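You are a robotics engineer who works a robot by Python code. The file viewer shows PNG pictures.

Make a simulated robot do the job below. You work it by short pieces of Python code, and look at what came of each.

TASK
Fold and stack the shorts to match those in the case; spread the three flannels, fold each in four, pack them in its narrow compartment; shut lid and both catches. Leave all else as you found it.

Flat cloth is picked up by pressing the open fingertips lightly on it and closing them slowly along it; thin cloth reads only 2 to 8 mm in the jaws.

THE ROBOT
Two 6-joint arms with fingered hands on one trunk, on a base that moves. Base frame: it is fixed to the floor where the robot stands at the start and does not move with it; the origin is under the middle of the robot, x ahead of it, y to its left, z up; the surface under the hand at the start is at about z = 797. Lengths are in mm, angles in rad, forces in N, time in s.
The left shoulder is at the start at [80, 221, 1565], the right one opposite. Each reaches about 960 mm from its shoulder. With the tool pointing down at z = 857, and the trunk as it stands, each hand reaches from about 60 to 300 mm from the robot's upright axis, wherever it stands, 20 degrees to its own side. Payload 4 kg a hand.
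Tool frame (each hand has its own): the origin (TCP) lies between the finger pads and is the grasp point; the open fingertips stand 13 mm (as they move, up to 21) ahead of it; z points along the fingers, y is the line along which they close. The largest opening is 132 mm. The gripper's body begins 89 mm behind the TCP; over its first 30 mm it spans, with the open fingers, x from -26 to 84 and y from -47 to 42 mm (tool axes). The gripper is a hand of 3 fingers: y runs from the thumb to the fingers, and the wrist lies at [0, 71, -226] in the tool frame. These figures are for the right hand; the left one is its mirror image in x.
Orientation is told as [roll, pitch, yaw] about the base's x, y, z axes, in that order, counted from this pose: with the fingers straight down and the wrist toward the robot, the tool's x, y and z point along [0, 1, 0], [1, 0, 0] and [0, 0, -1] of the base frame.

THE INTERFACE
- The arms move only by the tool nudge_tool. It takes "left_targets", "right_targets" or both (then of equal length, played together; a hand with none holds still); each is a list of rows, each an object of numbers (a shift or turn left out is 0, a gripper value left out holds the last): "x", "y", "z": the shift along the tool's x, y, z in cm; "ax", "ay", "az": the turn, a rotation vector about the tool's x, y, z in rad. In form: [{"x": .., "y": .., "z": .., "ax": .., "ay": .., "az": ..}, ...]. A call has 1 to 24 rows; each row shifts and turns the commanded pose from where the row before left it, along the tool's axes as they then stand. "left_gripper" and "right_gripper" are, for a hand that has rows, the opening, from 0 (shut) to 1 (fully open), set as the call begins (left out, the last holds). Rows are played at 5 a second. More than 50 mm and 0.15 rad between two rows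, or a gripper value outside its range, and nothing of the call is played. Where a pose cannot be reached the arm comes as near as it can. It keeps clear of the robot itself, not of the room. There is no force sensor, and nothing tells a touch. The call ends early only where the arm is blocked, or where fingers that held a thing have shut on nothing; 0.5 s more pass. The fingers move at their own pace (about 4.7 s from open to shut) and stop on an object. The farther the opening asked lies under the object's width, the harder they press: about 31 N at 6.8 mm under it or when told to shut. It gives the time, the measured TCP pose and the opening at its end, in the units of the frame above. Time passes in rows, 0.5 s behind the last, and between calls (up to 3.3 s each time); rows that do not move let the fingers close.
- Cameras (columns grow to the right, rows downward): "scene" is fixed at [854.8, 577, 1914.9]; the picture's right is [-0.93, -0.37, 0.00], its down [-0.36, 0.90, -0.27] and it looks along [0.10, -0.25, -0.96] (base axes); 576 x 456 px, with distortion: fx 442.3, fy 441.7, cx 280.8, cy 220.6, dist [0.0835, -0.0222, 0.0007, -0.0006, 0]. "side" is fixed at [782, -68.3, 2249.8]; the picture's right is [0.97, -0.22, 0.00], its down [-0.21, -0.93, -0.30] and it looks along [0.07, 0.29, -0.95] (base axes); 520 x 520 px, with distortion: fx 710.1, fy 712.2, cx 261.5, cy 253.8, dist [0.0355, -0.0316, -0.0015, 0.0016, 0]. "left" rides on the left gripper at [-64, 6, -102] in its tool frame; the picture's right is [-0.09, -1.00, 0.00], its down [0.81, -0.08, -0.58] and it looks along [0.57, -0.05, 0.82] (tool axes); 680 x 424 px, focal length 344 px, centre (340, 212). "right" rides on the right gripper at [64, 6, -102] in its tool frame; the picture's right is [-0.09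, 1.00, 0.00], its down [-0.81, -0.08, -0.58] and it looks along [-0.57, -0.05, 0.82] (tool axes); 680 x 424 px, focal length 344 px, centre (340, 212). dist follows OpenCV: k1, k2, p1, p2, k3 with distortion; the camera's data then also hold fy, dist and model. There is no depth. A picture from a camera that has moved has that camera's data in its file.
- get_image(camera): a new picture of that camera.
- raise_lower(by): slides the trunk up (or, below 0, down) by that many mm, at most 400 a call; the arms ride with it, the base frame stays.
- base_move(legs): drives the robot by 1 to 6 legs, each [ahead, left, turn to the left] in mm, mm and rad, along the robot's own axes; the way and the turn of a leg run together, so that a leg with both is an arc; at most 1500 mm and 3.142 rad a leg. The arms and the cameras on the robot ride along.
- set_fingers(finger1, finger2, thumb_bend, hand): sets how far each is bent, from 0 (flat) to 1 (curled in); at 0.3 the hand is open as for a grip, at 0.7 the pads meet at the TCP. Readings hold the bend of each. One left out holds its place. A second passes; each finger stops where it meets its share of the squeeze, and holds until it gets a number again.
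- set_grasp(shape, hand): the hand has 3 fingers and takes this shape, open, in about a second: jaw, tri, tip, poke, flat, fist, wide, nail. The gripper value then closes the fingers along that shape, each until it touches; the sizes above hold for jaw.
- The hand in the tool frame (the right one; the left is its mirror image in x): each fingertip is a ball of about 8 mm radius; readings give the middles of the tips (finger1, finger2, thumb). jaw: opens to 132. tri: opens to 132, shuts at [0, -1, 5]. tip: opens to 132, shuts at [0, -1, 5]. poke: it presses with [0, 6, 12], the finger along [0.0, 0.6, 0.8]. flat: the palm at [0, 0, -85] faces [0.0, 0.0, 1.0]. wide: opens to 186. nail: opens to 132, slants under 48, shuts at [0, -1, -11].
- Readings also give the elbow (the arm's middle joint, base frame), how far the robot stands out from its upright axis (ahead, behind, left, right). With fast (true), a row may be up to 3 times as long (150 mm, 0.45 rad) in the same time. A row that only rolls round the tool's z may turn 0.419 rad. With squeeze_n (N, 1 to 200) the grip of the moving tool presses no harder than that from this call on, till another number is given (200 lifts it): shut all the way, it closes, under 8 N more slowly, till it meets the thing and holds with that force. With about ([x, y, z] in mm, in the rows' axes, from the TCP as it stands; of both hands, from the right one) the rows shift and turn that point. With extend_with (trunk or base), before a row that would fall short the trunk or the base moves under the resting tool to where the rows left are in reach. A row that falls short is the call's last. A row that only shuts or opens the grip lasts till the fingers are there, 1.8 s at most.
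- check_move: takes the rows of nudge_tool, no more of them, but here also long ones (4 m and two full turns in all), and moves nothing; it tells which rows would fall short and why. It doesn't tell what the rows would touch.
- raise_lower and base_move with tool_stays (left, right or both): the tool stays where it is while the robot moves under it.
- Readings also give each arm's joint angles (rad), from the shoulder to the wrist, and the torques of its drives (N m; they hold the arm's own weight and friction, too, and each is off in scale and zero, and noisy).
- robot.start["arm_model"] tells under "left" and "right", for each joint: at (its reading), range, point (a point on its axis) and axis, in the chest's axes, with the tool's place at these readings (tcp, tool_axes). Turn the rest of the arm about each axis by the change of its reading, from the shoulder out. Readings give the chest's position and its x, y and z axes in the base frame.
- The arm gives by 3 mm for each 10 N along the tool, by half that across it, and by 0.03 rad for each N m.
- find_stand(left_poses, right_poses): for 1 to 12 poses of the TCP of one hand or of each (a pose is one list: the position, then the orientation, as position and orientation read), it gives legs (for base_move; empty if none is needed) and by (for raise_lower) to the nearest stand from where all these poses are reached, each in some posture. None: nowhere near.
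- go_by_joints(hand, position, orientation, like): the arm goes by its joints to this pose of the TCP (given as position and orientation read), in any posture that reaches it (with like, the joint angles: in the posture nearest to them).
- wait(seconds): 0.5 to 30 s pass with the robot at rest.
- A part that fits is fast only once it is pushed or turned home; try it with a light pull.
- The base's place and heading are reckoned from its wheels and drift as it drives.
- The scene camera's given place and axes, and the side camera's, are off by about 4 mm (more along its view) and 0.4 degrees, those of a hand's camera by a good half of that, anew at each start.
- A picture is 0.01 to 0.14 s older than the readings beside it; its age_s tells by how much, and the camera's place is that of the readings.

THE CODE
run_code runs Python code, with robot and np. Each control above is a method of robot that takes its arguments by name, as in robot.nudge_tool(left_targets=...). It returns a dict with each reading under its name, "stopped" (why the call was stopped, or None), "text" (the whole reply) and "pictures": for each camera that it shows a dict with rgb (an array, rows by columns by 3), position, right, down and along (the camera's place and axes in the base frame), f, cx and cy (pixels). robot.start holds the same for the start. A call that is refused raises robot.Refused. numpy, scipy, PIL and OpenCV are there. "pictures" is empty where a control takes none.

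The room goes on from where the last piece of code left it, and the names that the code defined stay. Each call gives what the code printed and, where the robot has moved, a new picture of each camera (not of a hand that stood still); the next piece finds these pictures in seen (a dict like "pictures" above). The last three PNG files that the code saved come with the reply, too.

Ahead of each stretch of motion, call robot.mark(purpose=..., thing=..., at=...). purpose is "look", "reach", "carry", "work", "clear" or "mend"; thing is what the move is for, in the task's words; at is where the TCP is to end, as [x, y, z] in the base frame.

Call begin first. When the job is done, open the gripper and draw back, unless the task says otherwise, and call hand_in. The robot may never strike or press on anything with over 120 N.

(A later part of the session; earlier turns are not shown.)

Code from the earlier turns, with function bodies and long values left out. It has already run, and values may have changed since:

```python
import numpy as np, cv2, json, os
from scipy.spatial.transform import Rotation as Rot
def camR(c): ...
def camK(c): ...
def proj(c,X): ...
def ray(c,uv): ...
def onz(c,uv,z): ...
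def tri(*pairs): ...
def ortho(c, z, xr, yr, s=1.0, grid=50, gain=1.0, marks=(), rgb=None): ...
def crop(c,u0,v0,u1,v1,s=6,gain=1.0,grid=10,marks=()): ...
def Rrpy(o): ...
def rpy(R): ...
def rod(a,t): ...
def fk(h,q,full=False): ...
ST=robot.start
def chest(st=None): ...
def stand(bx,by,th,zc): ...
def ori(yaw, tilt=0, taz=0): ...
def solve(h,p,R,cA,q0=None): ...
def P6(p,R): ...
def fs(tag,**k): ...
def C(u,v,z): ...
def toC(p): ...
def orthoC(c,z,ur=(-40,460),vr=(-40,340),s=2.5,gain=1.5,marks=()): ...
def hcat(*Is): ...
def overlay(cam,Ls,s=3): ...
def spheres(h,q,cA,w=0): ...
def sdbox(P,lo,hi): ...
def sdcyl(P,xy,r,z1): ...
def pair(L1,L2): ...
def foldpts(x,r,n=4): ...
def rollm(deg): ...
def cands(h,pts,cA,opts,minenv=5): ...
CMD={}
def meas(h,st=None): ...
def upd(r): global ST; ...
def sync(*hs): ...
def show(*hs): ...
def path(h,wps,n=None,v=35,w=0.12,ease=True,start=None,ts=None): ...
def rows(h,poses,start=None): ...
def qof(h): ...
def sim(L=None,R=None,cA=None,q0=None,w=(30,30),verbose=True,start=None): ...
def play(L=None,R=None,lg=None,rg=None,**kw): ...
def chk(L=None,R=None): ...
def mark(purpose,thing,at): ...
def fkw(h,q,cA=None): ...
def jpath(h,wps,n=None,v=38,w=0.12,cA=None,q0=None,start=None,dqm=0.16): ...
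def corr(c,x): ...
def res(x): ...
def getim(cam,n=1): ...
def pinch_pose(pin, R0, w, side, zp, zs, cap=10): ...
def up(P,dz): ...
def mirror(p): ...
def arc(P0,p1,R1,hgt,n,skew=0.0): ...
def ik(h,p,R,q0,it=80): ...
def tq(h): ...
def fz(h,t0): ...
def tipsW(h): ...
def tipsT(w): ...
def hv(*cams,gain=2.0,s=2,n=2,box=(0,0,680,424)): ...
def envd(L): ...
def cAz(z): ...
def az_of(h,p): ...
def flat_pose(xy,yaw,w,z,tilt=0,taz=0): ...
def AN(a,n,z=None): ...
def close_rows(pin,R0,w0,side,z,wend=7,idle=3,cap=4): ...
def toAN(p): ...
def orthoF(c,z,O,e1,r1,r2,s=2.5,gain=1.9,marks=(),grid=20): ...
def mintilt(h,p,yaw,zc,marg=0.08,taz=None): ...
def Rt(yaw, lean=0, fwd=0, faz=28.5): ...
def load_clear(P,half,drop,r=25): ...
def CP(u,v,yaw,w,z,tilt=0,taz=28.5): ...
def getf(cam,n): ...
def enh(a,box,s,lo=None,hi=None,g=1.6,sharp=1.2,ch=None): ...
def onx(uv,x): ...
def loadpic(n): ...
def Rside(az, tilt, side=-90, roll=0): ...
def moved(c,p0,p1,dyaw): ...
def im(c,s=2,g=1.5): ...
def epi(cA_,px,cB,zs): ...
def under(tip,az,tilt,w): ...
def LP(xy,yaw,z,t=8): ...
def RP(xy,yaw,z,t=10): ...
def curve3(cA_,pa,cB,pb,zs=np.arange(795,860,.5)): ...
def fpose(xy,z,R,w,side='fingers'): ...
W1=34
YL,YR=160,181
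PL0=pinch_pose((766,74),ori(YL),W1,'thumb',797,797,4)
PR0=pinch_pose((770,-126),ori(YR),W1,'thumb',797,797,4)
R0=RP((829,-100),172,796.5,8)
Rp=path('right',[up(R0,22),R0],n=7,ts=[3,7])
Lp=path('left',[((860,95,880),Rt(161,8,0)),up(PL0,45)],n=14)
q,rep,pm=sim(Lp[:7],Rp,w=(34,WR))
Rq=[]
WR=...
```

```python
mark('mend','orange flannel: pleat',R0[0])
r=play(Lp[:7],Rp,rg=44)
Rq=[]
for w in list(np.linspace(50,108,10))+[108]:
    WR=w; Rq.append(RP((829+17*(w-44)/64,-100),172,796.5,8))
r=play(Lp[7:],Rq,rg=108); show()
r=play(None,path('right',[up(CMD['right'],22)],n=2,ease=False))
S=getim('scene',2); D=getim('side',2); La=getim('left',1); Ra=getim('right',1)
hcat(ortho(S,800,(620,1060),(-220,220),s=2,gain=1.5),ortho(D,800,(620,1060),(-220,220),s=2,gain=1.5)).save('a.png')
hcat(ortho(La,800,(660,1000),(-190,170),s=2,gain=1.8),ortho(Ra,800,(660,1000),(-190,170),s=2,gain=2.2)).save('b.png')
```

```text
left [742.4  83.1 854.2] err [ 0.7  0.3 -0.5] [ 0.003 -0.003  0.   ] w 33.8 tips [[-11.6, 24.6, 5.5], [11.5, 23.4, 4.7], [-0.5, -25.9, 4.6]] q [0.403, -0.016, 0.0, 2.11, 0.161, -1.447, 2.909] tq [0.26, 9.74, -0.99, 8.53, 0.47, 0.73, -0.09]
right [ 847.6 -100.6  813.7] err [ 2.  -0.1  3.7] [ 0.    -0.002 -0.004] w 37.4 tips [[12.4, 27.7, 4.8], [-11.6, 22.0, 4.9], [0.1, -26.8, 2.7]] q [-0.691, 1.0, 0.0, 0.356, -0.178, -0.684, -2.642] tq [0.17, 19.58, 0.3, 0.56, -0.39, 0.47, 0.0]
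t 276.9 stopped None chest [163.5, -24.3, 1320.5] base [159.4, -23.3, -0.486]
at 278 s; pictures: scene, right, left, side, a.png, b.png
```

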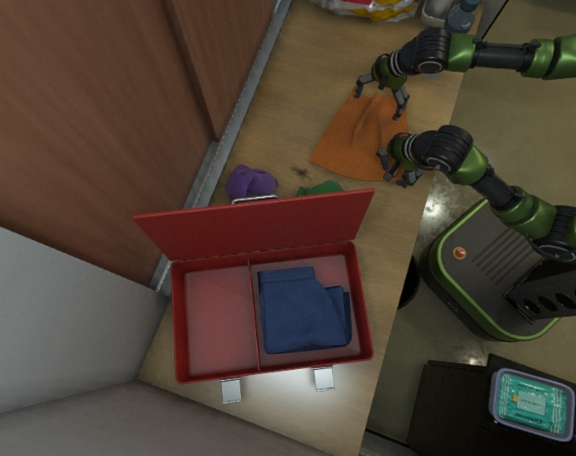

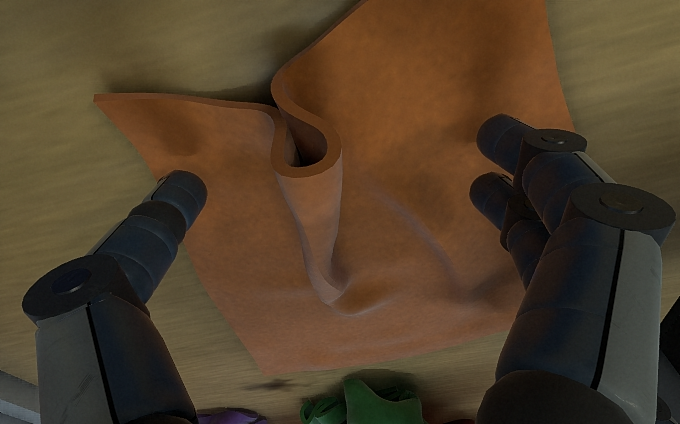

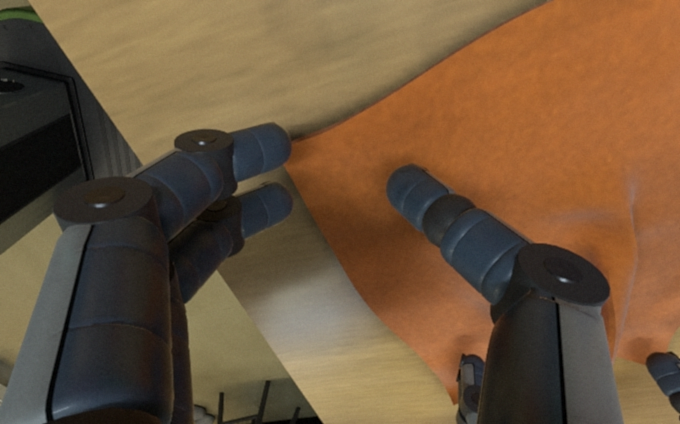

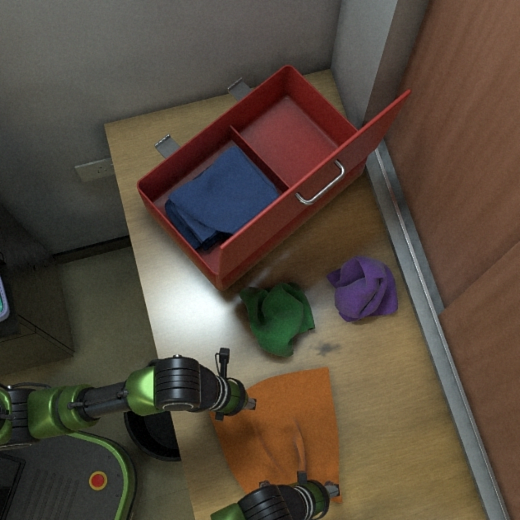

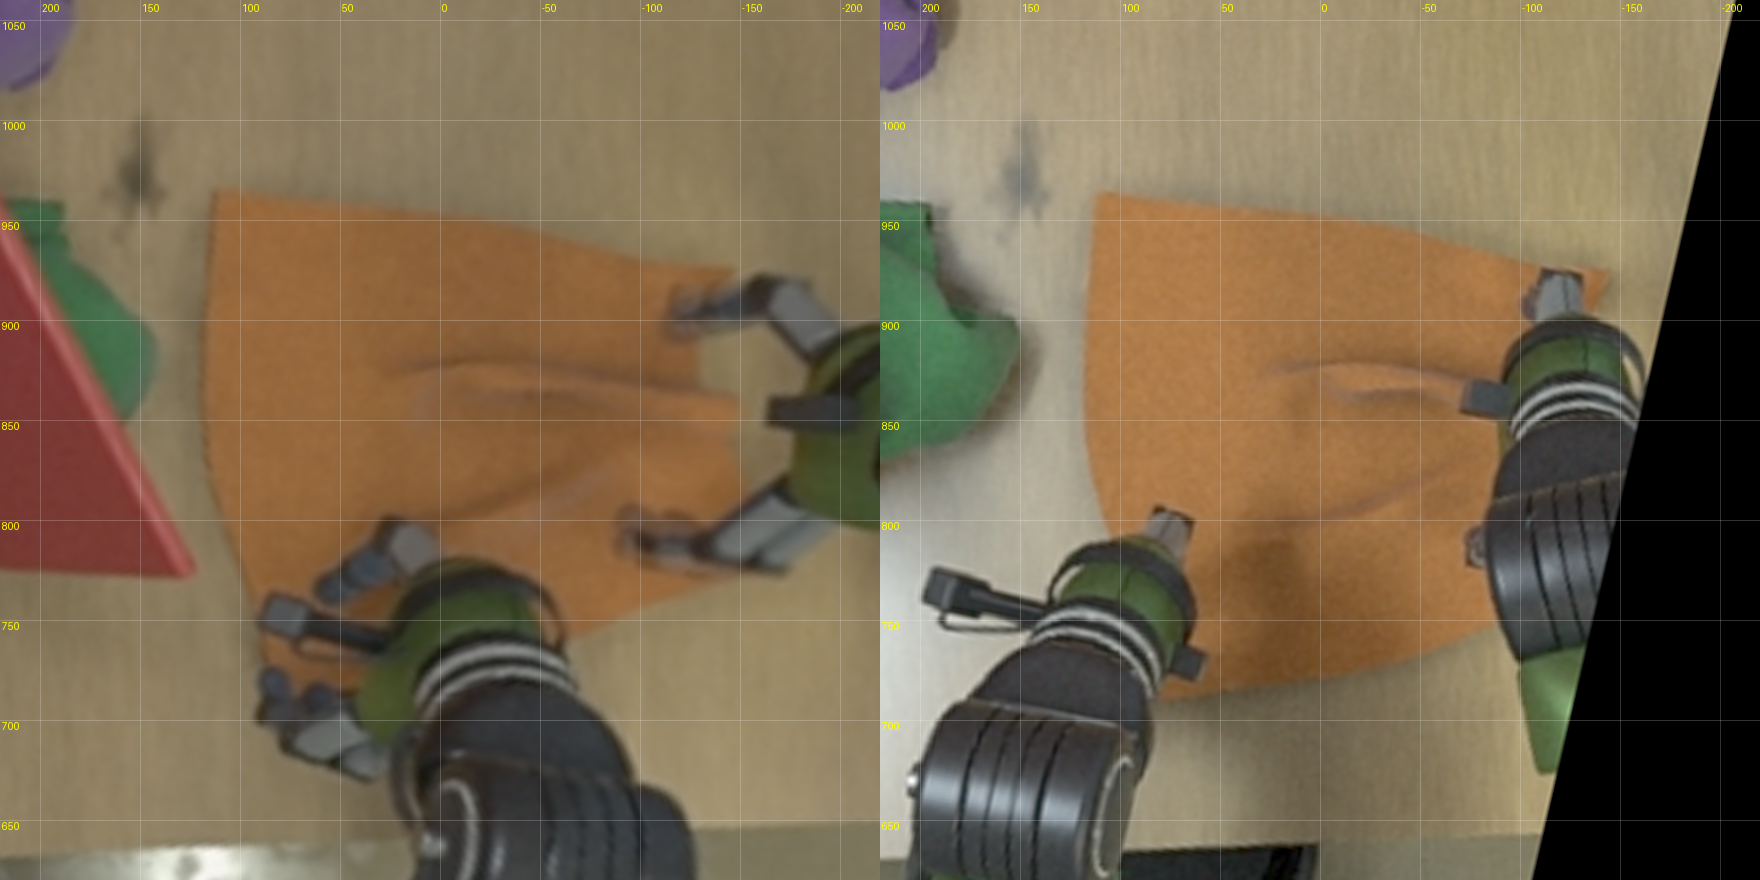

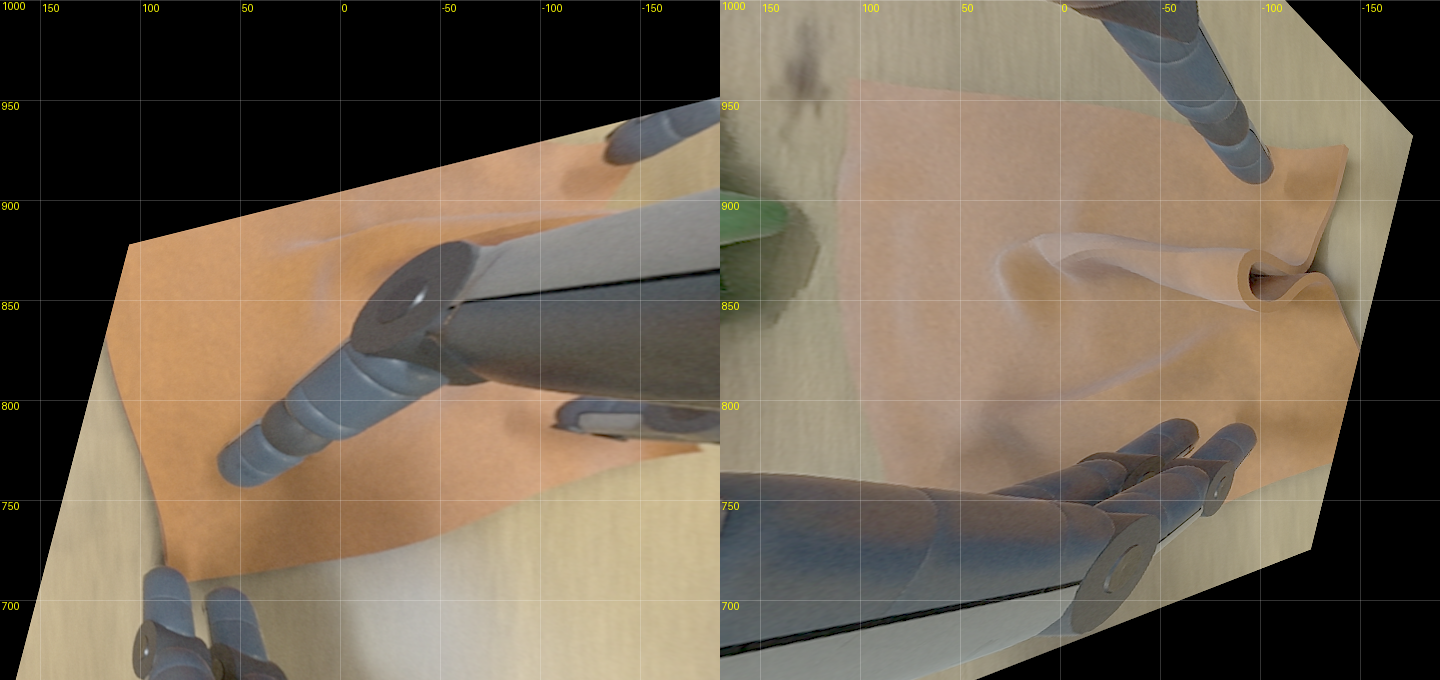

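```python
WR=106; Rq_=Rt(178,20,0)
P0=fpose((790,-132),797,Rq_,WR); P1=fpose((722,-118),797,Rq_,WR)
Rp=path('right',[up(P0,14),P0],n=6,ts=[4,6])+path('right',[P1],n=6,start=P0)+path('right',[up(P1,24)],n=2,start=P1,ease=False)
q,rep,pm=sim(None,Rp,w=(34,WR)); print((tipsT(WR)@P0[1].T+P0[0]).round(), ST['right_width'])
if rep['right']['err']<1e-3 and rep['right']['env'][0]>15:
    mark('mend','orange flannel: pleat',P1[0])
    r=play(None,Rp); show('right')
    S=getim('scene',2); D=getim('side',2); La=getim('left',1); Ra=getim('right',1)
    hcat(ortho(S,800,(620,1060),(-220,220),s=2,gain=1.5),ortho(D,800,(620,1060),(-220,220),s=2,gain=1.5)).save('a.png')
    hcat(ortho(La,800,(660,1000),(-190,170),s=2,gain=1.8),ortho(Ra,800,(660,1000),(-190,170),s=2,gain=2.2)).save('b.png')
```

```text
right n 14 {'err': 0.0, 'marg': 0.257, 'env': (38, 'bottle', 9), 'dq': 0.19, 'step': 16.336, 'rot': 0.144, 'sing': 0.65} q [-0.76  0.41  1.43 -0.36 -0.84 -2.74]
arm gap (104, 13)
[[ 790. -144.  805.]
 [ 790. -120.  805.]
 [ 905. -136.  849.]] 62.3
right [ 777.7 -120.3  855.2] err [ 0.  -0.4 -0. ] [ 0.003  0.002 -0.003] w 105.1 tips [[12.6, 62.3, 5.1], [-12.0, 62.0, 5.1], [0.5, -63.7, 4.2]] q [-0.761, 0.407, 0.0, 1.429, -0.361, -0.843, -2.733] tq [0.3, 16.84, 0.07, 3.53, -0.5, 0.69, 0.14]
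t 281.6 stopped None chest [164.0, -24.5, 1320.4] base [159.3, -23.3, -0.486]
at 282 s; pictures: scene, right, side, a.png, b.png
```

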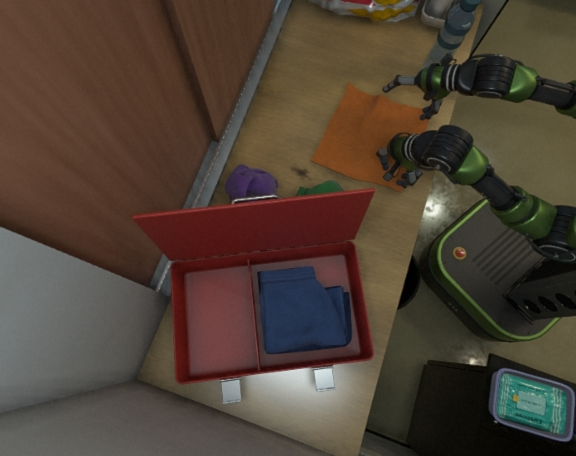

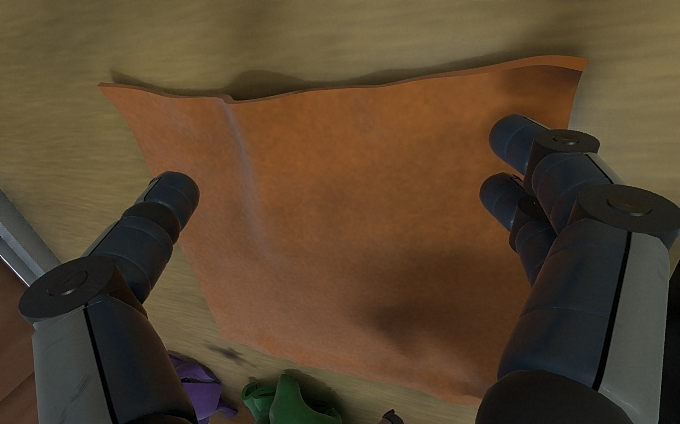

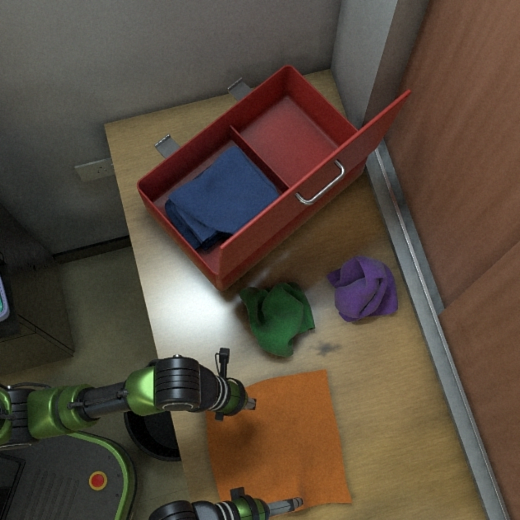

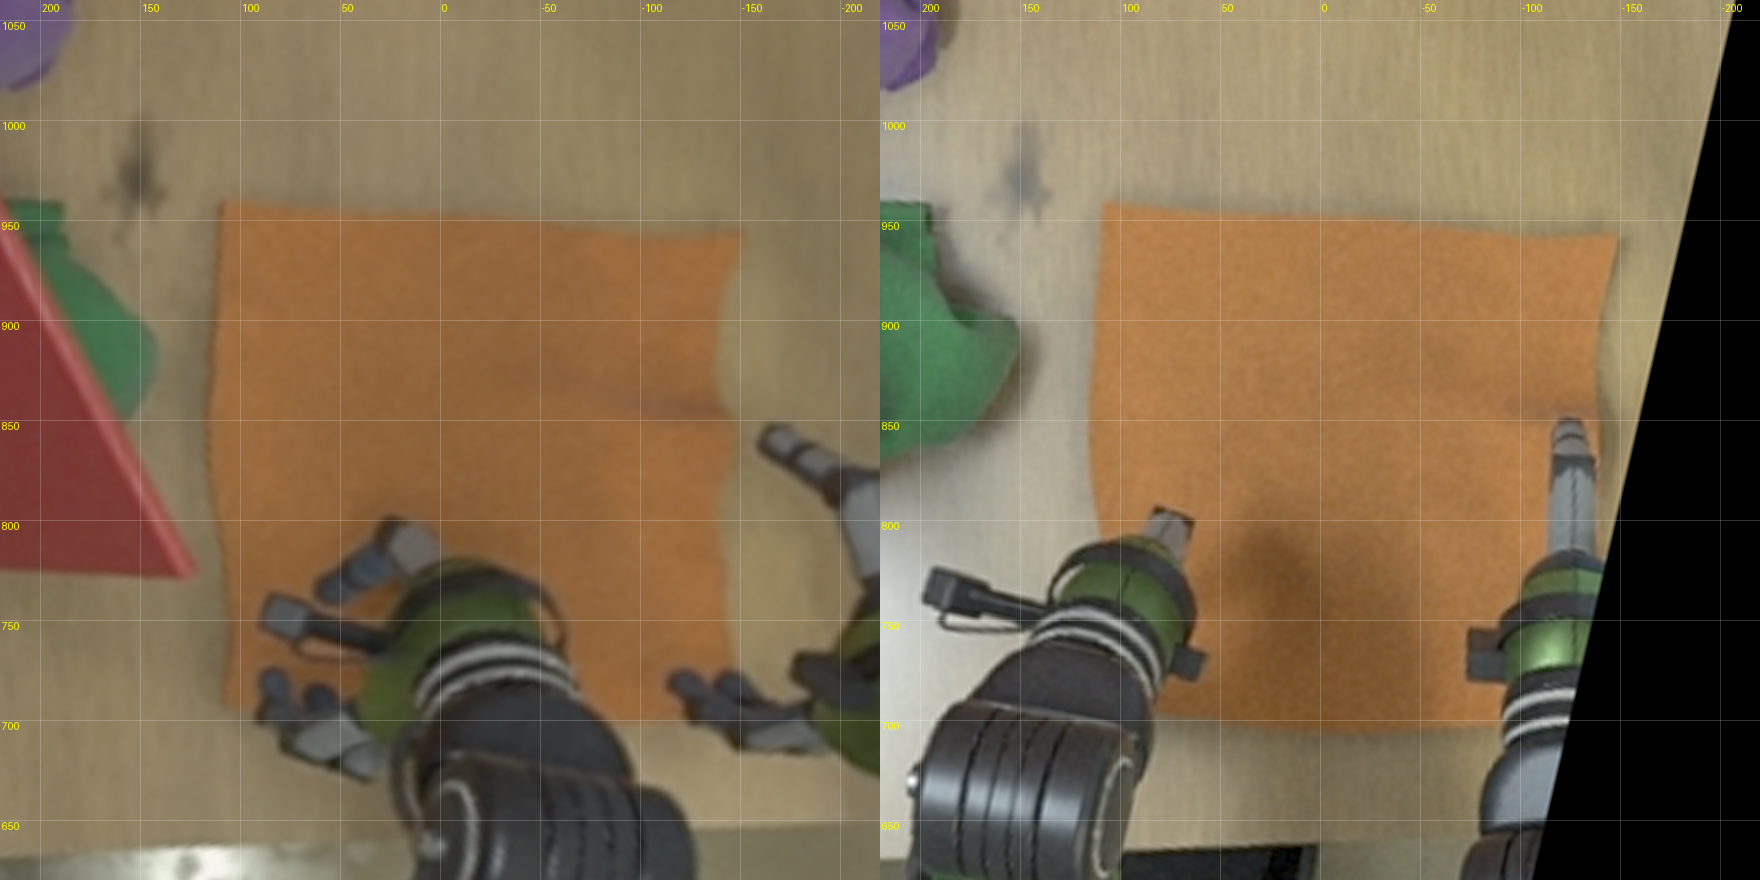

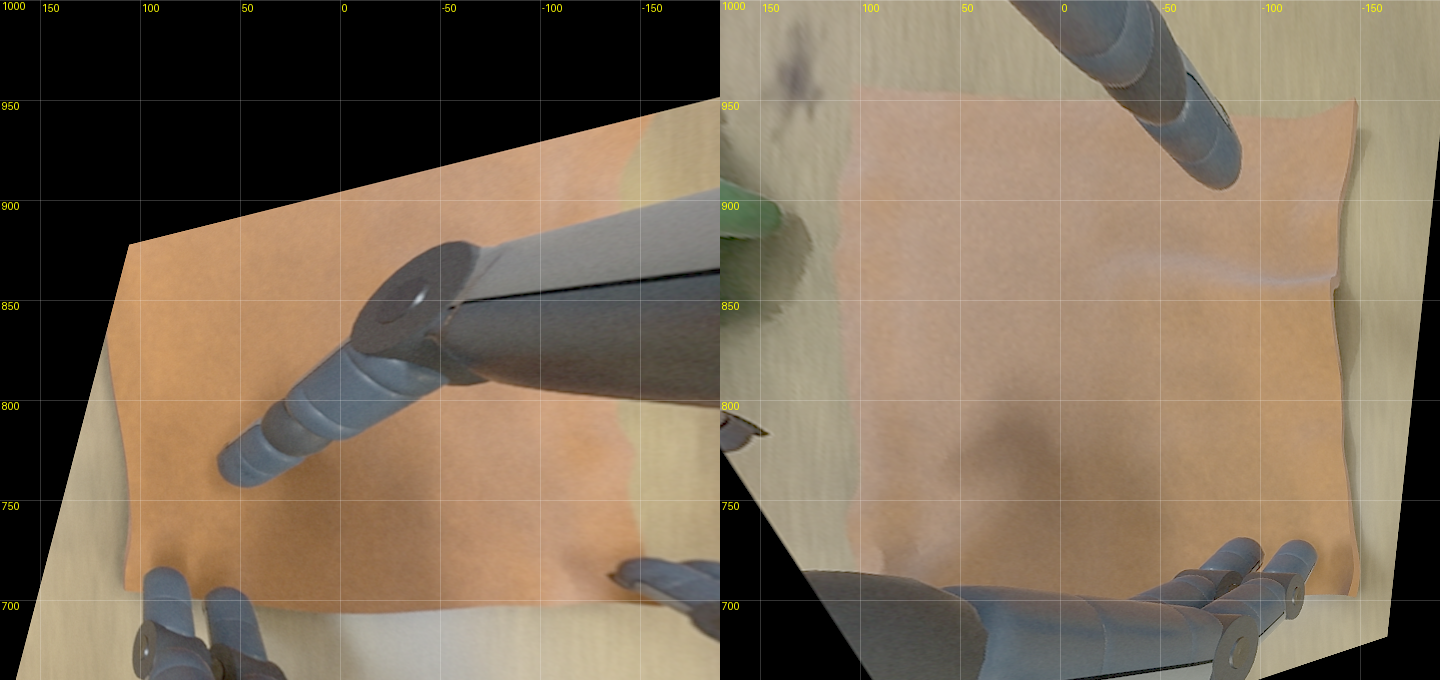

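```python
YL,YR=159,177
pinL=(756,69); pinR=(754,-126)
PL0=pinch_pose(pinL,ori(YL),W1,'thumb',796.5,796.5,4); PR0=pinch_pose(pinR,ori(YR),W1,'thumb',796.5,796.5,4)
Lp=path('left',[up(PL0,24),PL0],n=14,ts=[10,14]); Rp=path('right',[up(PR0,26),PR0],n=14,ts=[10,14])
q,rep,pm=sim(Lp,Rp,w=(34,60))
for P in (PL0,PR0): print((tipsT(W1)@P[1].T+P[0]).round())
if max(rep[h]['err'] for h in rep)<1e-3 and pm[0]>10 and rep['right']['env'][0]>15:
    mark('reach','orange flannel: near corners',PL0[0])
    r=play(Lp,Rp,rg=W1); show()
    Lc_=close_rows(pinL,ori(YL),W1,'thumb',797); Rc_=close_rows(pinR,ori(YR),W1,'thumb',797)
    r=play(Lc_,Rc_,lg=0,rg=0); show()
    hv('left','right',s=1,gain=2.0,n=1).save('a.png')
```

```text
left n 14 {'err': 0.0, 'marg': 0.092, 'env': (90, 'table', 13), 'dq': 0.022, 'step': 7.477, 'rot': 0.002, 'sing': 1.321} q [ 0.39 -0.08  2.04  0.17 -1.32  2.88]
right n 14 {'err': 0.0, 'marg': 0.173, 'env': (36, 'bottle', 8), 'dq': 0.053, 'step': 8.672, 'rot': 0.044, 'sing': 0.866} q [-0.74  0.49  1.28 -0.2  -1.14 -2.82]
arm gap (104, 1)
[[704.  76. 804.]
 [712.  99. 804.]
 [756.  69. 805.]]
[[ 702. -135.  804.]
 [ 703. -111.  804.]
 [ 754. -126.  805.]]
left [732.8  78.2 813. ] err [ 0.9 -0.1  3.8] [ 0.    -0.008 -0.   ] w 34.6 tips [[-11.6, 24.6, 5.5], [12.2, 24.8, 5.8], [-0.7, -25.3, 3.6]] q [0.391, -0.079, 0.0, 2.046, 0.169, -1.318, 2.882] tq [-0.47, 4.85, -0.79, 4.75, 0.22, -0.11, 0.0]
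right [ 728.7 -124.9  813.2] err [ 0.5 -0.3  4. ] [ 0.003 -0.005  0.002] w 34.9 tips [[12.6, 25.1, 4.6], [-12.3, 25.4, 5.3], [0.0, -25.3, 3.0]] q [-0.733, 0.49, 0.0, 1.288, -0.197, -1.138, -2.82] tq [-0.79, 13.26, 0.38, 0.23, -0.09, 0.03, 0.19]
t 284.9 stopped None chest [161.7, -24.6, 1320.7] base [159.3, -23.3, -0.486]
left [745.5  73.1 813.7] err [ 0.9 -0.3  4. ] [-0.001 -0.002 -0.   ] w 0.4 tips [[-13.0, 8.6, 5.9], [12.5, 7.9, 5.8], [0.1, -11.3, 4.2]] q [0.375, -0.019, 0.0, 1.991, 0.152, -1.36, 2.902] tq [-0.23, 6.67, -1.02, 4.96, 0.23, 0.45, -0.02]
right [ 742.7 -125.2  813.6] err [0.9 0.2 3.9] [-0.001 -0.012  0.002] w 0.0 tips [[11.6, 4.7, 5.6], [-11.5, 6.5, 5.7], [0.3, -9.6, 4.3]] q [-0.724, 0.552, 0.0, 1.194, -0.188, -1.131, -2.826] tq [0.01, 13.61, 0.19, -0.43, -0.41, -0.53, 0.11]
t 287.2 stopped None chest [161.7, -24.3, 1320.5] base [159.3, -23.3, -0.486]
at 288 s; pictures: scene, right, left, side, a.png
```

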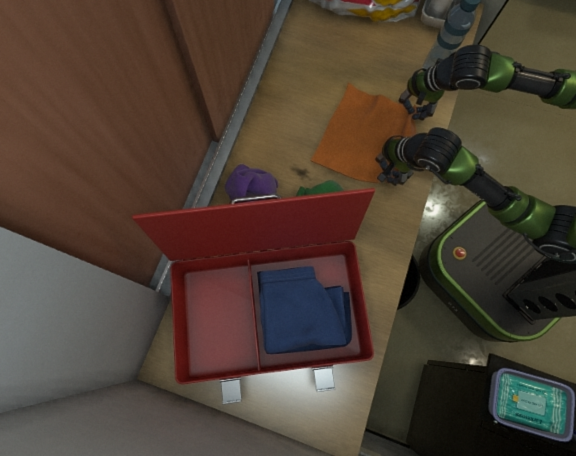

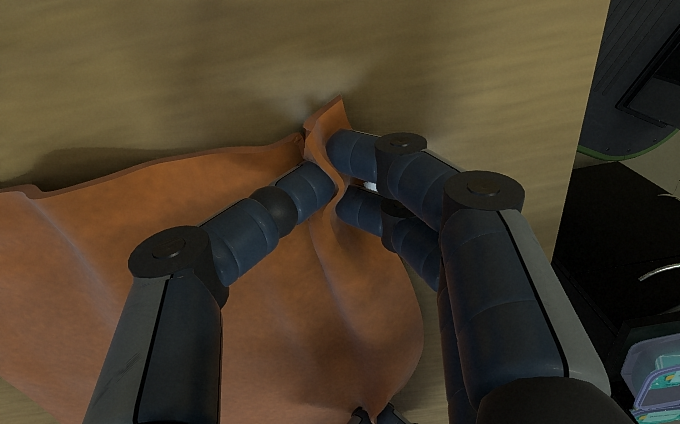

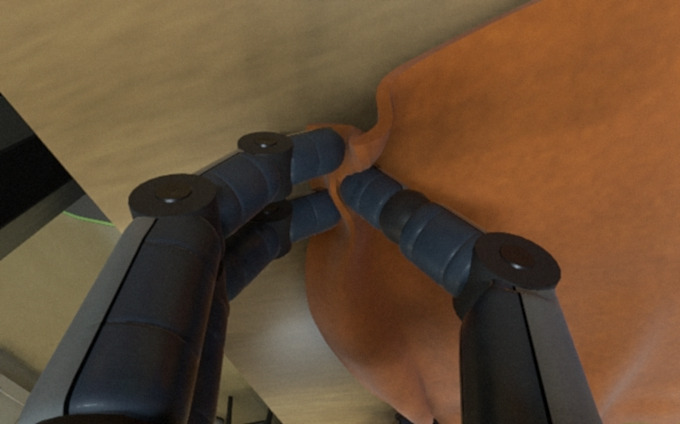

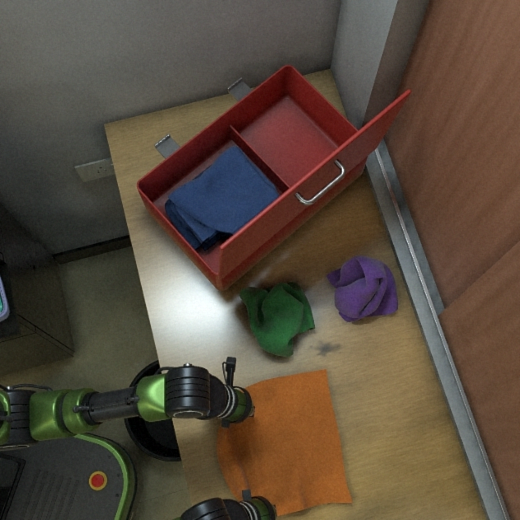

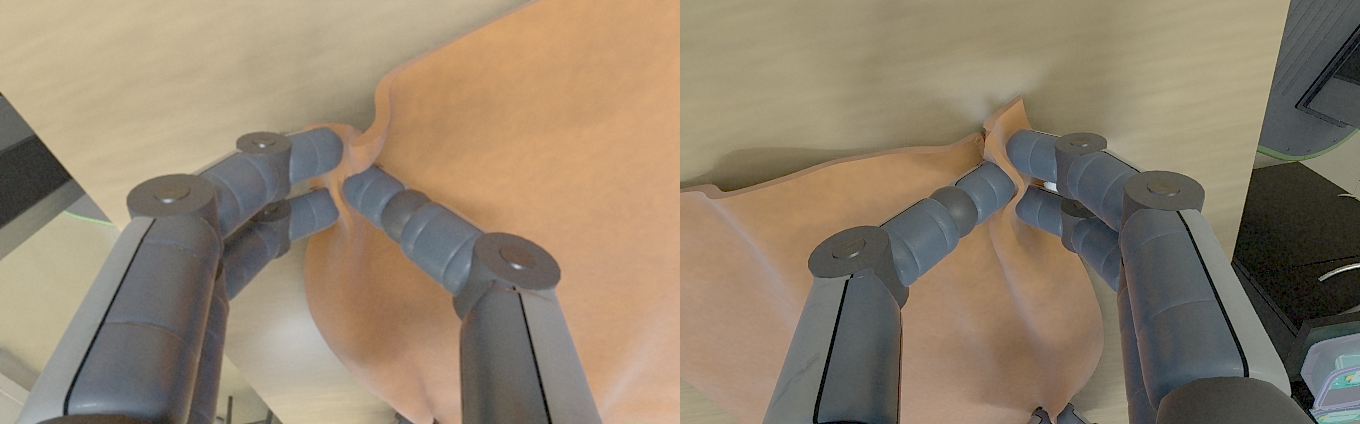

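```python
def foldpath(h,end,R1,hgt=66,n=14,zend=824):
    p0,R0=CMD[h]; e=np.array([end[0],end[1],zend]); rv=Rot.from_matrix(R1@R0.T).as_rotvec(); w=[]
    for s,zz in ((.09,.36),(.28,.82),(.52,1.0),(.78,.8),(.95,.42),(1,None)):
        p=p0+(e-p0)*s; p[2]=zend if zz is None else 812+hgt*zz
        w.append((p,Rot.from_rotvec(rv*s).as_matrix()@R0))
    return path(h,w,n=n)
Lp=foldpath('left',(911,71),Rt(163,14,0)); Rp=foldpath('right',(894,-123),Rt(178,18,0))
d=[np.linalg.norm(a[0]-b[0]) for a,b in zip(Rp,Lp)]; print(np.round(d))
q,rep,pm=sim(Lp,Rp,w=(5,5))
if max(rep[h]['err'] for h in rep)<1e-3 and pm[0]>10:
    mark('work','orange flannel: first fold',Lp[-1][0])
    r=play(Lp,Rp); show()
    S=getim('scene',2); D=getim('side',2); La=getim('left',1); Ra=getim('right',1)
    hcat(ortho(S,802,(720,1020),(-200,170),s=2,gain=1.5),ortho(D,802,(720,1020),(-200,170),s=2,gain=1.5)).save('a.png')
    hv('left','right',s=1,gain=2.0,n=1).save('b.png')
```

```text
[199. 198. 198. 198. 198. 197. 197. 196. 196. 195. 195. 195. 195. 195.]
left n 14 {'err': 0.0, 'marg': 0.084, 'env': (56, 'heapg', 13), 'dq': 0.075, 'step': 18.385, 'rot': 0.033, 'sing': 0.952} q [ 0.43  0.23  1.64  0.24 -0.95  2.86]
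right n 14 {'err': 0.0, 'marg': 0.163, 'env': (34, 'bottle', 0), 'dq': 0.118, 'step': 17.459, 'rot': 0.04, 'sing': 0.455} q [-0.7   0.88  0.52 -0.5  -0.46 -2.55]
arm gap (101, 0)
left [911.7  71.  823.8] err [ 0.7 -0.  -0.2] [0.    0.001 0.002] w 1.4 tips [[-12.4, 6.4, 4.7], [11.7, 5.2, 3.2], [-0.5, -8.6, 3.2]] q [0.429, 0.22, 0.0, 1.651, 0.234, -0.955, 2.862] tq [-0.24, 14.07, -0.64, 8.33, 0.36, 0.82, -0.07]
right [ 894.7 -122.6  824.3] err [0.7 0.4 0.3] [ 0.002 -0.002  0.004] w 0.0 tips [[12.6, 4.0, 5.1], [-12.0, 5.3, 4.8], [0.5, -9.8, 2.9]] q [-0.705, 0.853, 0.0, 0.581, -0.471, -0.476, -2.581] tq [0.06, 21.19, 0.0, 2.55, -0.5, 0.66, 0.1]
t 291.1 stopped None chest [164.8, -24.5, 1320.5] base [159.3, -23.3, -0.486]
at 291 s; pictures: scene, right, left, side, a.png, b.png
```

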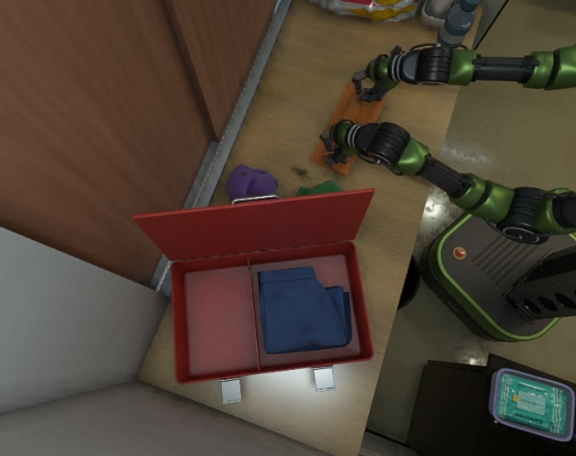

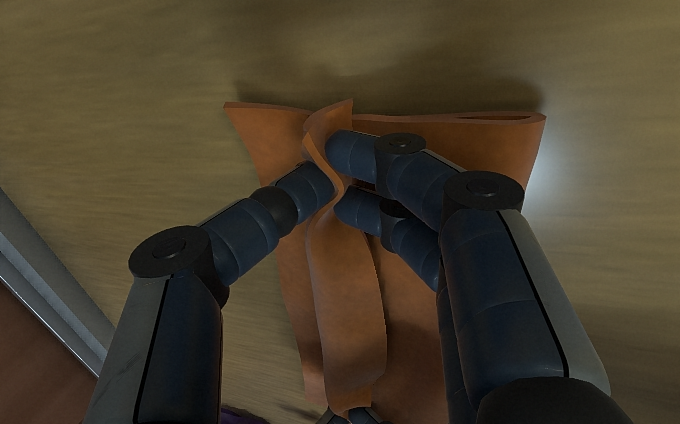

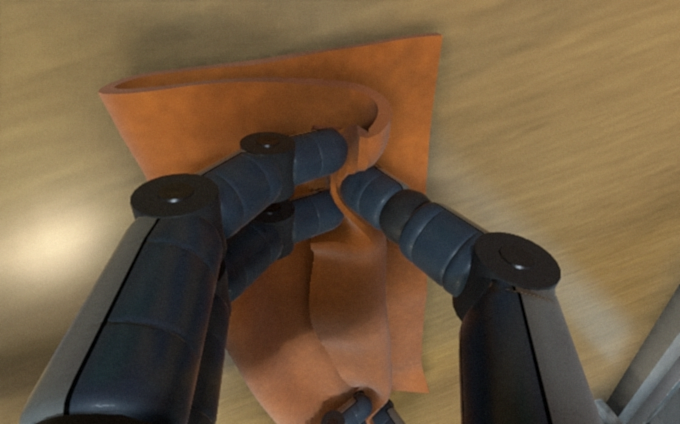

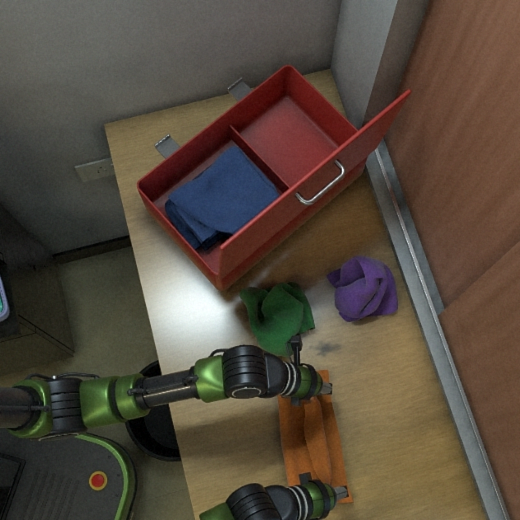

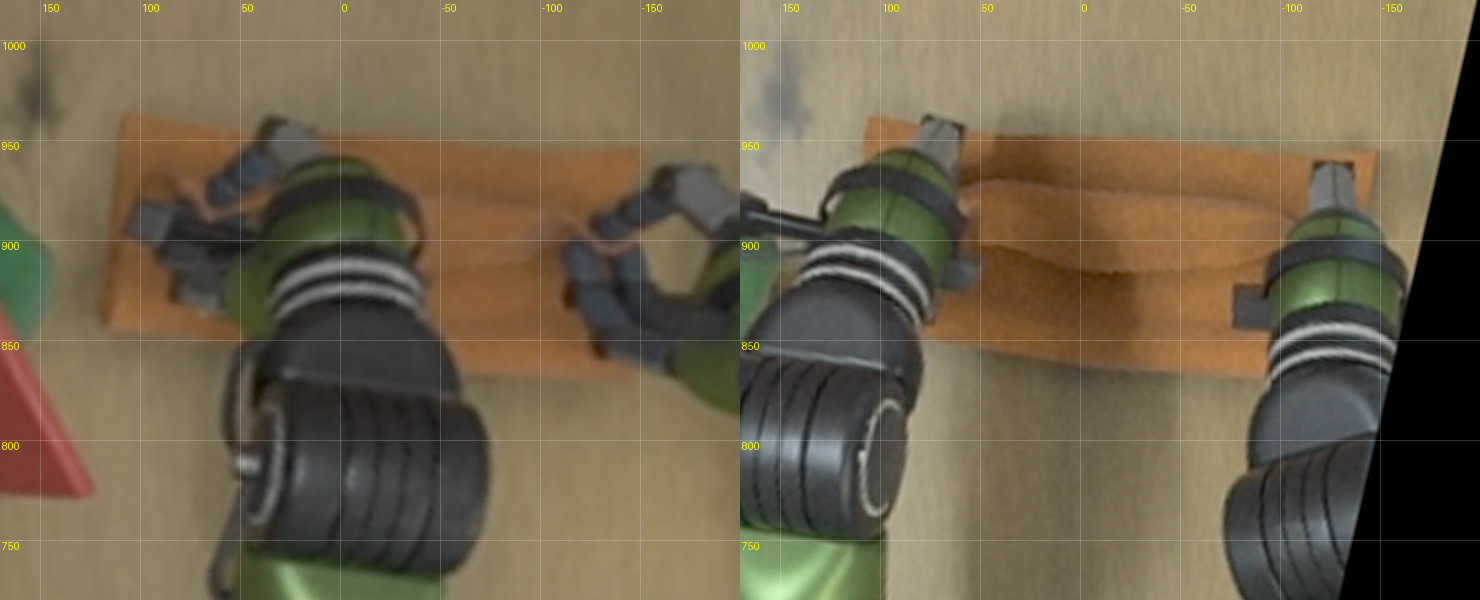

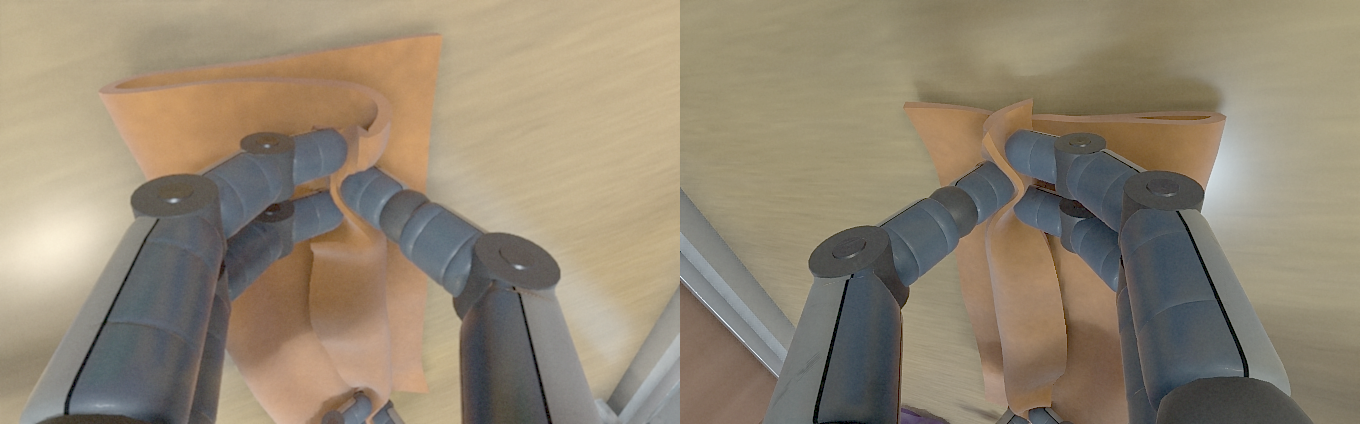

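```python
RL=CMD['left'][1]; RR=CMD['right'][1]
Lp=path('left',[((878,72,850),RL),((828,74,862),Rt(162,8,0)),((858,73,852),RL),((877,73,828),RL)],n=13)
Rp=path('right',[((868,-122,852),RR),((822,-121,868),Rt(177,12,0)),((858,-121,855),RR),((880,-121,828),RR)],n=13)
q,rep,pm=sim(Lp,Rp,w=(5,5))
if max(rep[h]['err'] for h in rep)<1e-3 and pm[0]>10:
    mark('mend','orange flannel: first fold',Lp[-1][0])
    r=play(Lp,Rp); show()
    S=getim('scene',2); D=getim('side',2); La=getim('left',1); Ra=getim('right',1)
    hcat(ortho(S,802,(720,1020),(-200,170),s=2,gain=1.5),ortho(D,802,(720,1020),(-200,170),s=2,gain=1.5)).save('a.png')
    hcat(ortho(La,802,(780,1000),(-190,170),s=2,gain=1.8),ortho(Ra,802,(780,1000),(-190,170),s=2,gain=2.2)).save('b.png')
```

```text
left n 13 {'err': 0.0, 'marg': 0.09, 'env': (59, 'heapg', 12), 'dq': 0.075, 'step': 17.851, 'rot': 0.046, 'sing': 0.971} q [ 0.43  0.13  1.77  0.23 -0.99  2.87]
right n 13 {'err': 0.0, 'marg': 0.226, 'env': (54, 'bottle', 6), 'dq': 0.121, 'step': 18.454, 'rot': 0.039, 'sing': 0.514} q [-0.71  0.78  0.74 -0.43 -0.56 -2.63]
arm gap (108, 6)
left [878.   72.8 827.8] err [ 1.  -0.2 -0.2] [0.    0.001 0.003] w 1.4 tips [[-12.4, 6.4, 4.7], [11.7, 5.2, 3.2], [-0.5, -8.6, 3.2]] q [0.428, 0.134, 0.0, 1.775, 0.225, -0.99, 2.876] tq [-0.38, 12.66, -0.87, 8.97, 0.41, 0.99, -0.08]
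right [ 880.6 -121.4  828. ] err [ 0.6 -0.4  0. ] [0.002 0.002 0.001] w 0.0 tips [[12.6, 4.0, 5.1], [-12.0, 5.3, 4.8], [0.5, -9.8, 2.9]] q [-0.712, 0.771, 0.0, 0.747, -0.419, -0.56, -2.639] tq [-0.41, 21.57, 0.11, 3.66, -0.57, 0.8, 0.25]
t 294.1 stopped None chest [164.9, -24.5, 1320.5] base [159.3, -23.3, -0.486]
at 294 s; pictures: scene, right, left, side, a.png, b.png
```

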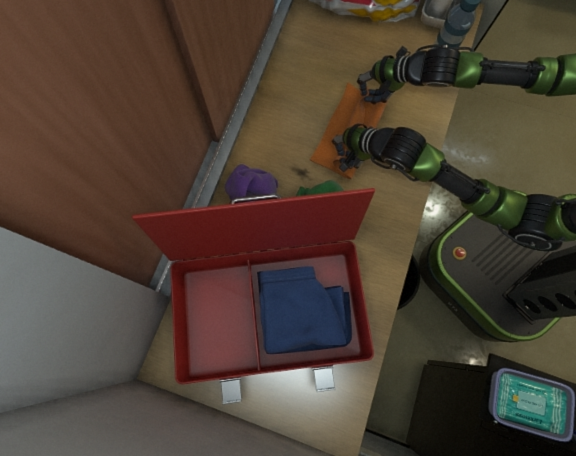

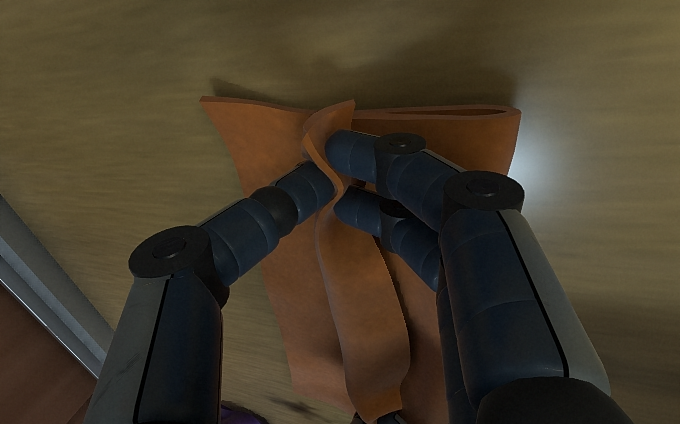

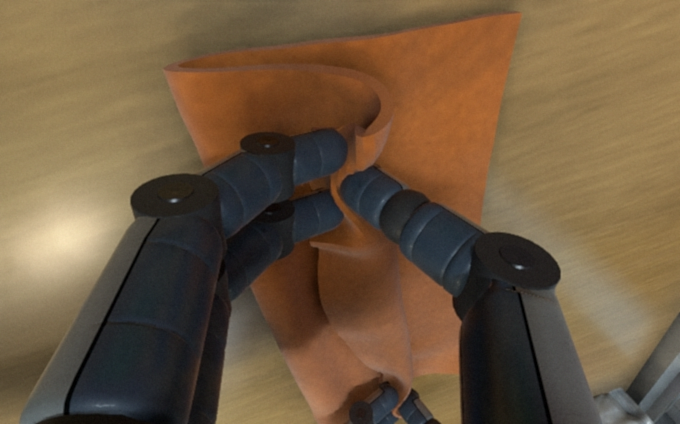

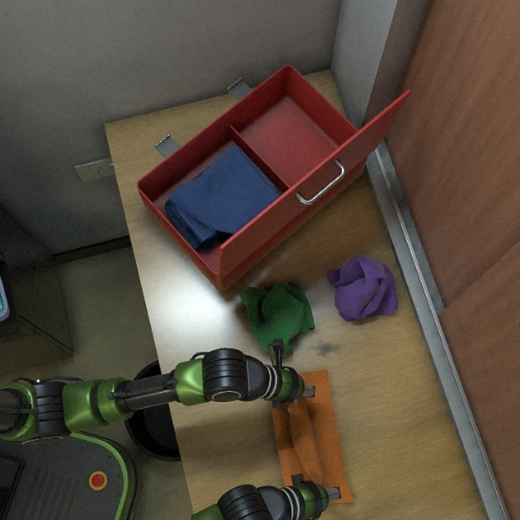

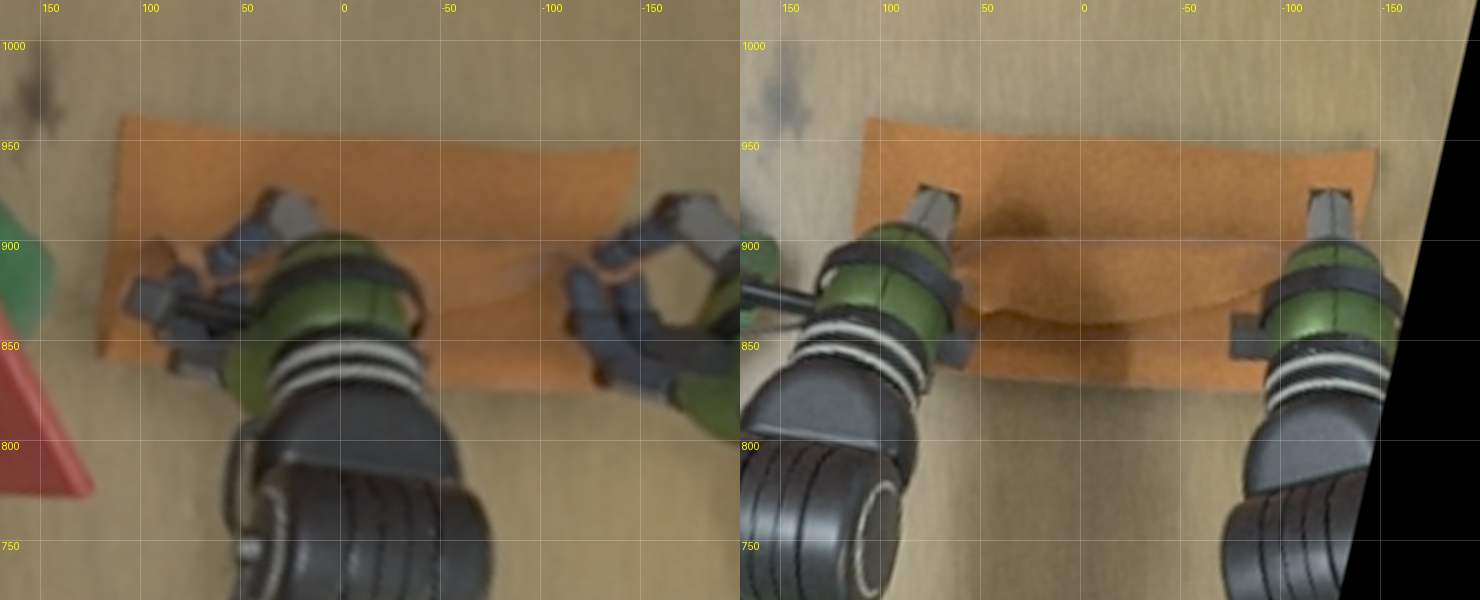

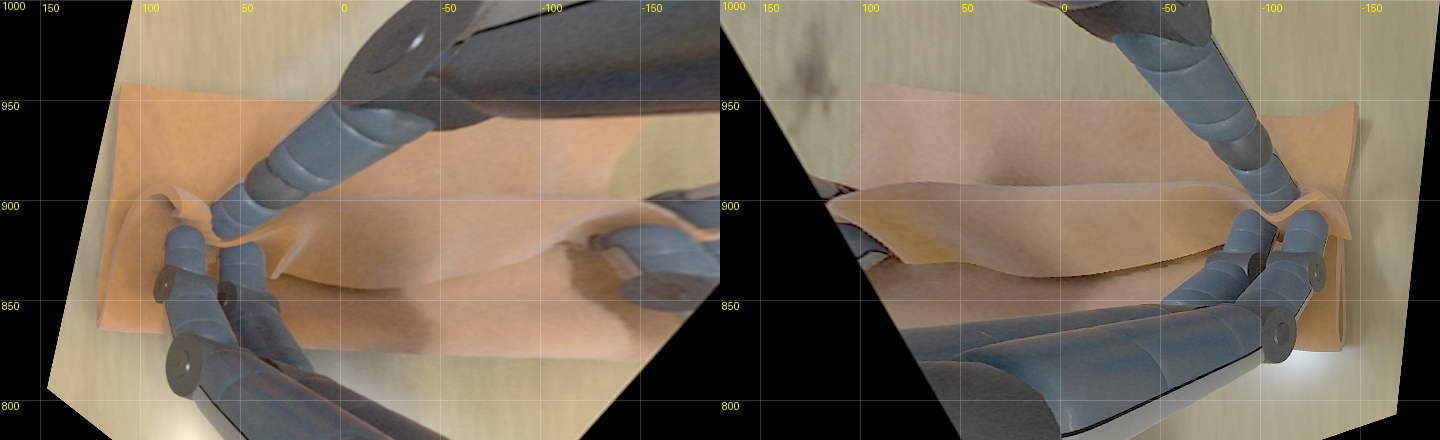

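```python
w=44
RLb=Rt(162,22,0); RRb=Rt(178,30,0)
Lp=path('left',[(CMD['left'][0]+[5,-1,0],Rt(163,16,0)),fpose((880,70),810,Rt(163,20,0),36),fpose((915,55),808,RLb,w),fpose((958,38),809,RLb,w),fpose((968,40),840,RLb,w)],n=14,ts=[2,5.5,8.5,11.5,14])
Rp=path('right',[(CMD['right'][0]+[5,0,0],Rt(178,20,0)),fpose((880,-117),810,Rt(178,25,0),36),fpose((910,-104),808,RRb,w),fpose((946,-88),809,Rt(178,34,0),w),fpose((950,-95),840,Rt(178,34,0),w)],n=14,ts=[2,5.5,8.5,11.5,14])
q,rep,pm=sim(Lp,Rp,w=(w,w))
if max(rep[h]['err'] for h in rep)<1e-3 and pm[0]>10:
    mark('work','orange flannel: first fold, lay the edge down',Lp[-1][0])
    r=play(Lp,Rp,lg=w,rg=w); show()
    S=getim('scene',2); D=getim('side',2); La=getim('left',1); Ra=getim('right',1)
    hcat(ortho(S,802,(720,1020),(-200,170),s=2,gain=1.5),ortho(D,802,(720,1020),(-200,170),s=2,gain=1.5)).save('a.png')
    hcat(ortho(La,802,(780,1000),(-190,170),s=2,gain=1.8),ortho(Ra,802,(780,1000),(-190,170),s=2,gain=2.2)).save('b.png')
```

```text
left n 14 {'err': 0.0, 'marg': 0.135, 'env': (58, 'heapg', 2), 'dq': 0.075, 'step': 20.385, 'rot': 0.023, 'sing': 0.733} q [ 0.38  0.39  1.47  0.26 -0.8   2.86]
right n 14 {'err': 0.179, 'marg': 0.151, 'env': (74, 'bottle', 0), 'dq': 0.695, 'step': 17.381, 'rot': 0.033, 'sing': 0.225, 'first_bad': 7.0} q [-0.73  1.04  0.26 -1.68 -0.24 -1.38]
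arm gap (63, 10)
at 294 s; pictures: none, as the robot has not moved
```

```python
for xy,lean,lat in [((925,-105),26,0),((925,-105),24,10),((930,-100),22,18),((935,-100),25,15),((940,-100),28,15),((935,-100),20,25)]:
    R_=Rt(175,lean,lat,90); P=fpose(xy,809,R_,w); qq,e,m=solve('right',P[0],P[1],chest(),qof('right')); print(xy,lean,lat,round(e,4),qq.round(2),(tipsT(w)@P[1].T+P[0]).round(0).tolist())
```

```text
(925, -105) 26 0 0.0899 [-0.73  1.1   0.16 -1.45 -0.26 -1.55] [[924.0, -117.0, 817.0], [926.0, -93.0, 817.0], [979.0, -110.0, 845.0]]
(925, -105) 24 10 0.1166 [-0.68  1.08  0.16 -0.7  -0.16 -2.17] [[924.0, -117.0, 817.0], [926.0, -93.0, 821.0], [980.0, -114.0, 844.0]]
(930, -100) 22 18 0.1296 [-0.64  1.07  0.16 -0.16 -0.15 -2.6 ] [[929.0, -111.0, 817.0], [931.0, -89.0, 824.0], [986.0, -112.0, 843.0]]
(935, -100) 25 15 0.1441 [-0.66  1.06  0.16 -0.46 -0.12 -2.34] [[934.0, -112.0, 817.0], [936.0, -88.0, 823.0], [990.0, -112.0, 845.0]]
(940, -100) 28 15 0.0898 [-0.67  1.05  0.16 -1.39 -0.13 -1.41] [[939.0, -112.0, 817.0], [941.0, -88.0, 823.0], [993.0, -112.0, 848.0]]
(935, -100) 20 25 0.1414 [-0.6   1.07  0.16  0.07 -0.16 -2.73] [[934.0, -111.0, 817.0], [936.0, -89.0, 827.0], [992.0, -114.0, 840.0]]
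at 294 s; pictures: none, as the robot has not moved
```

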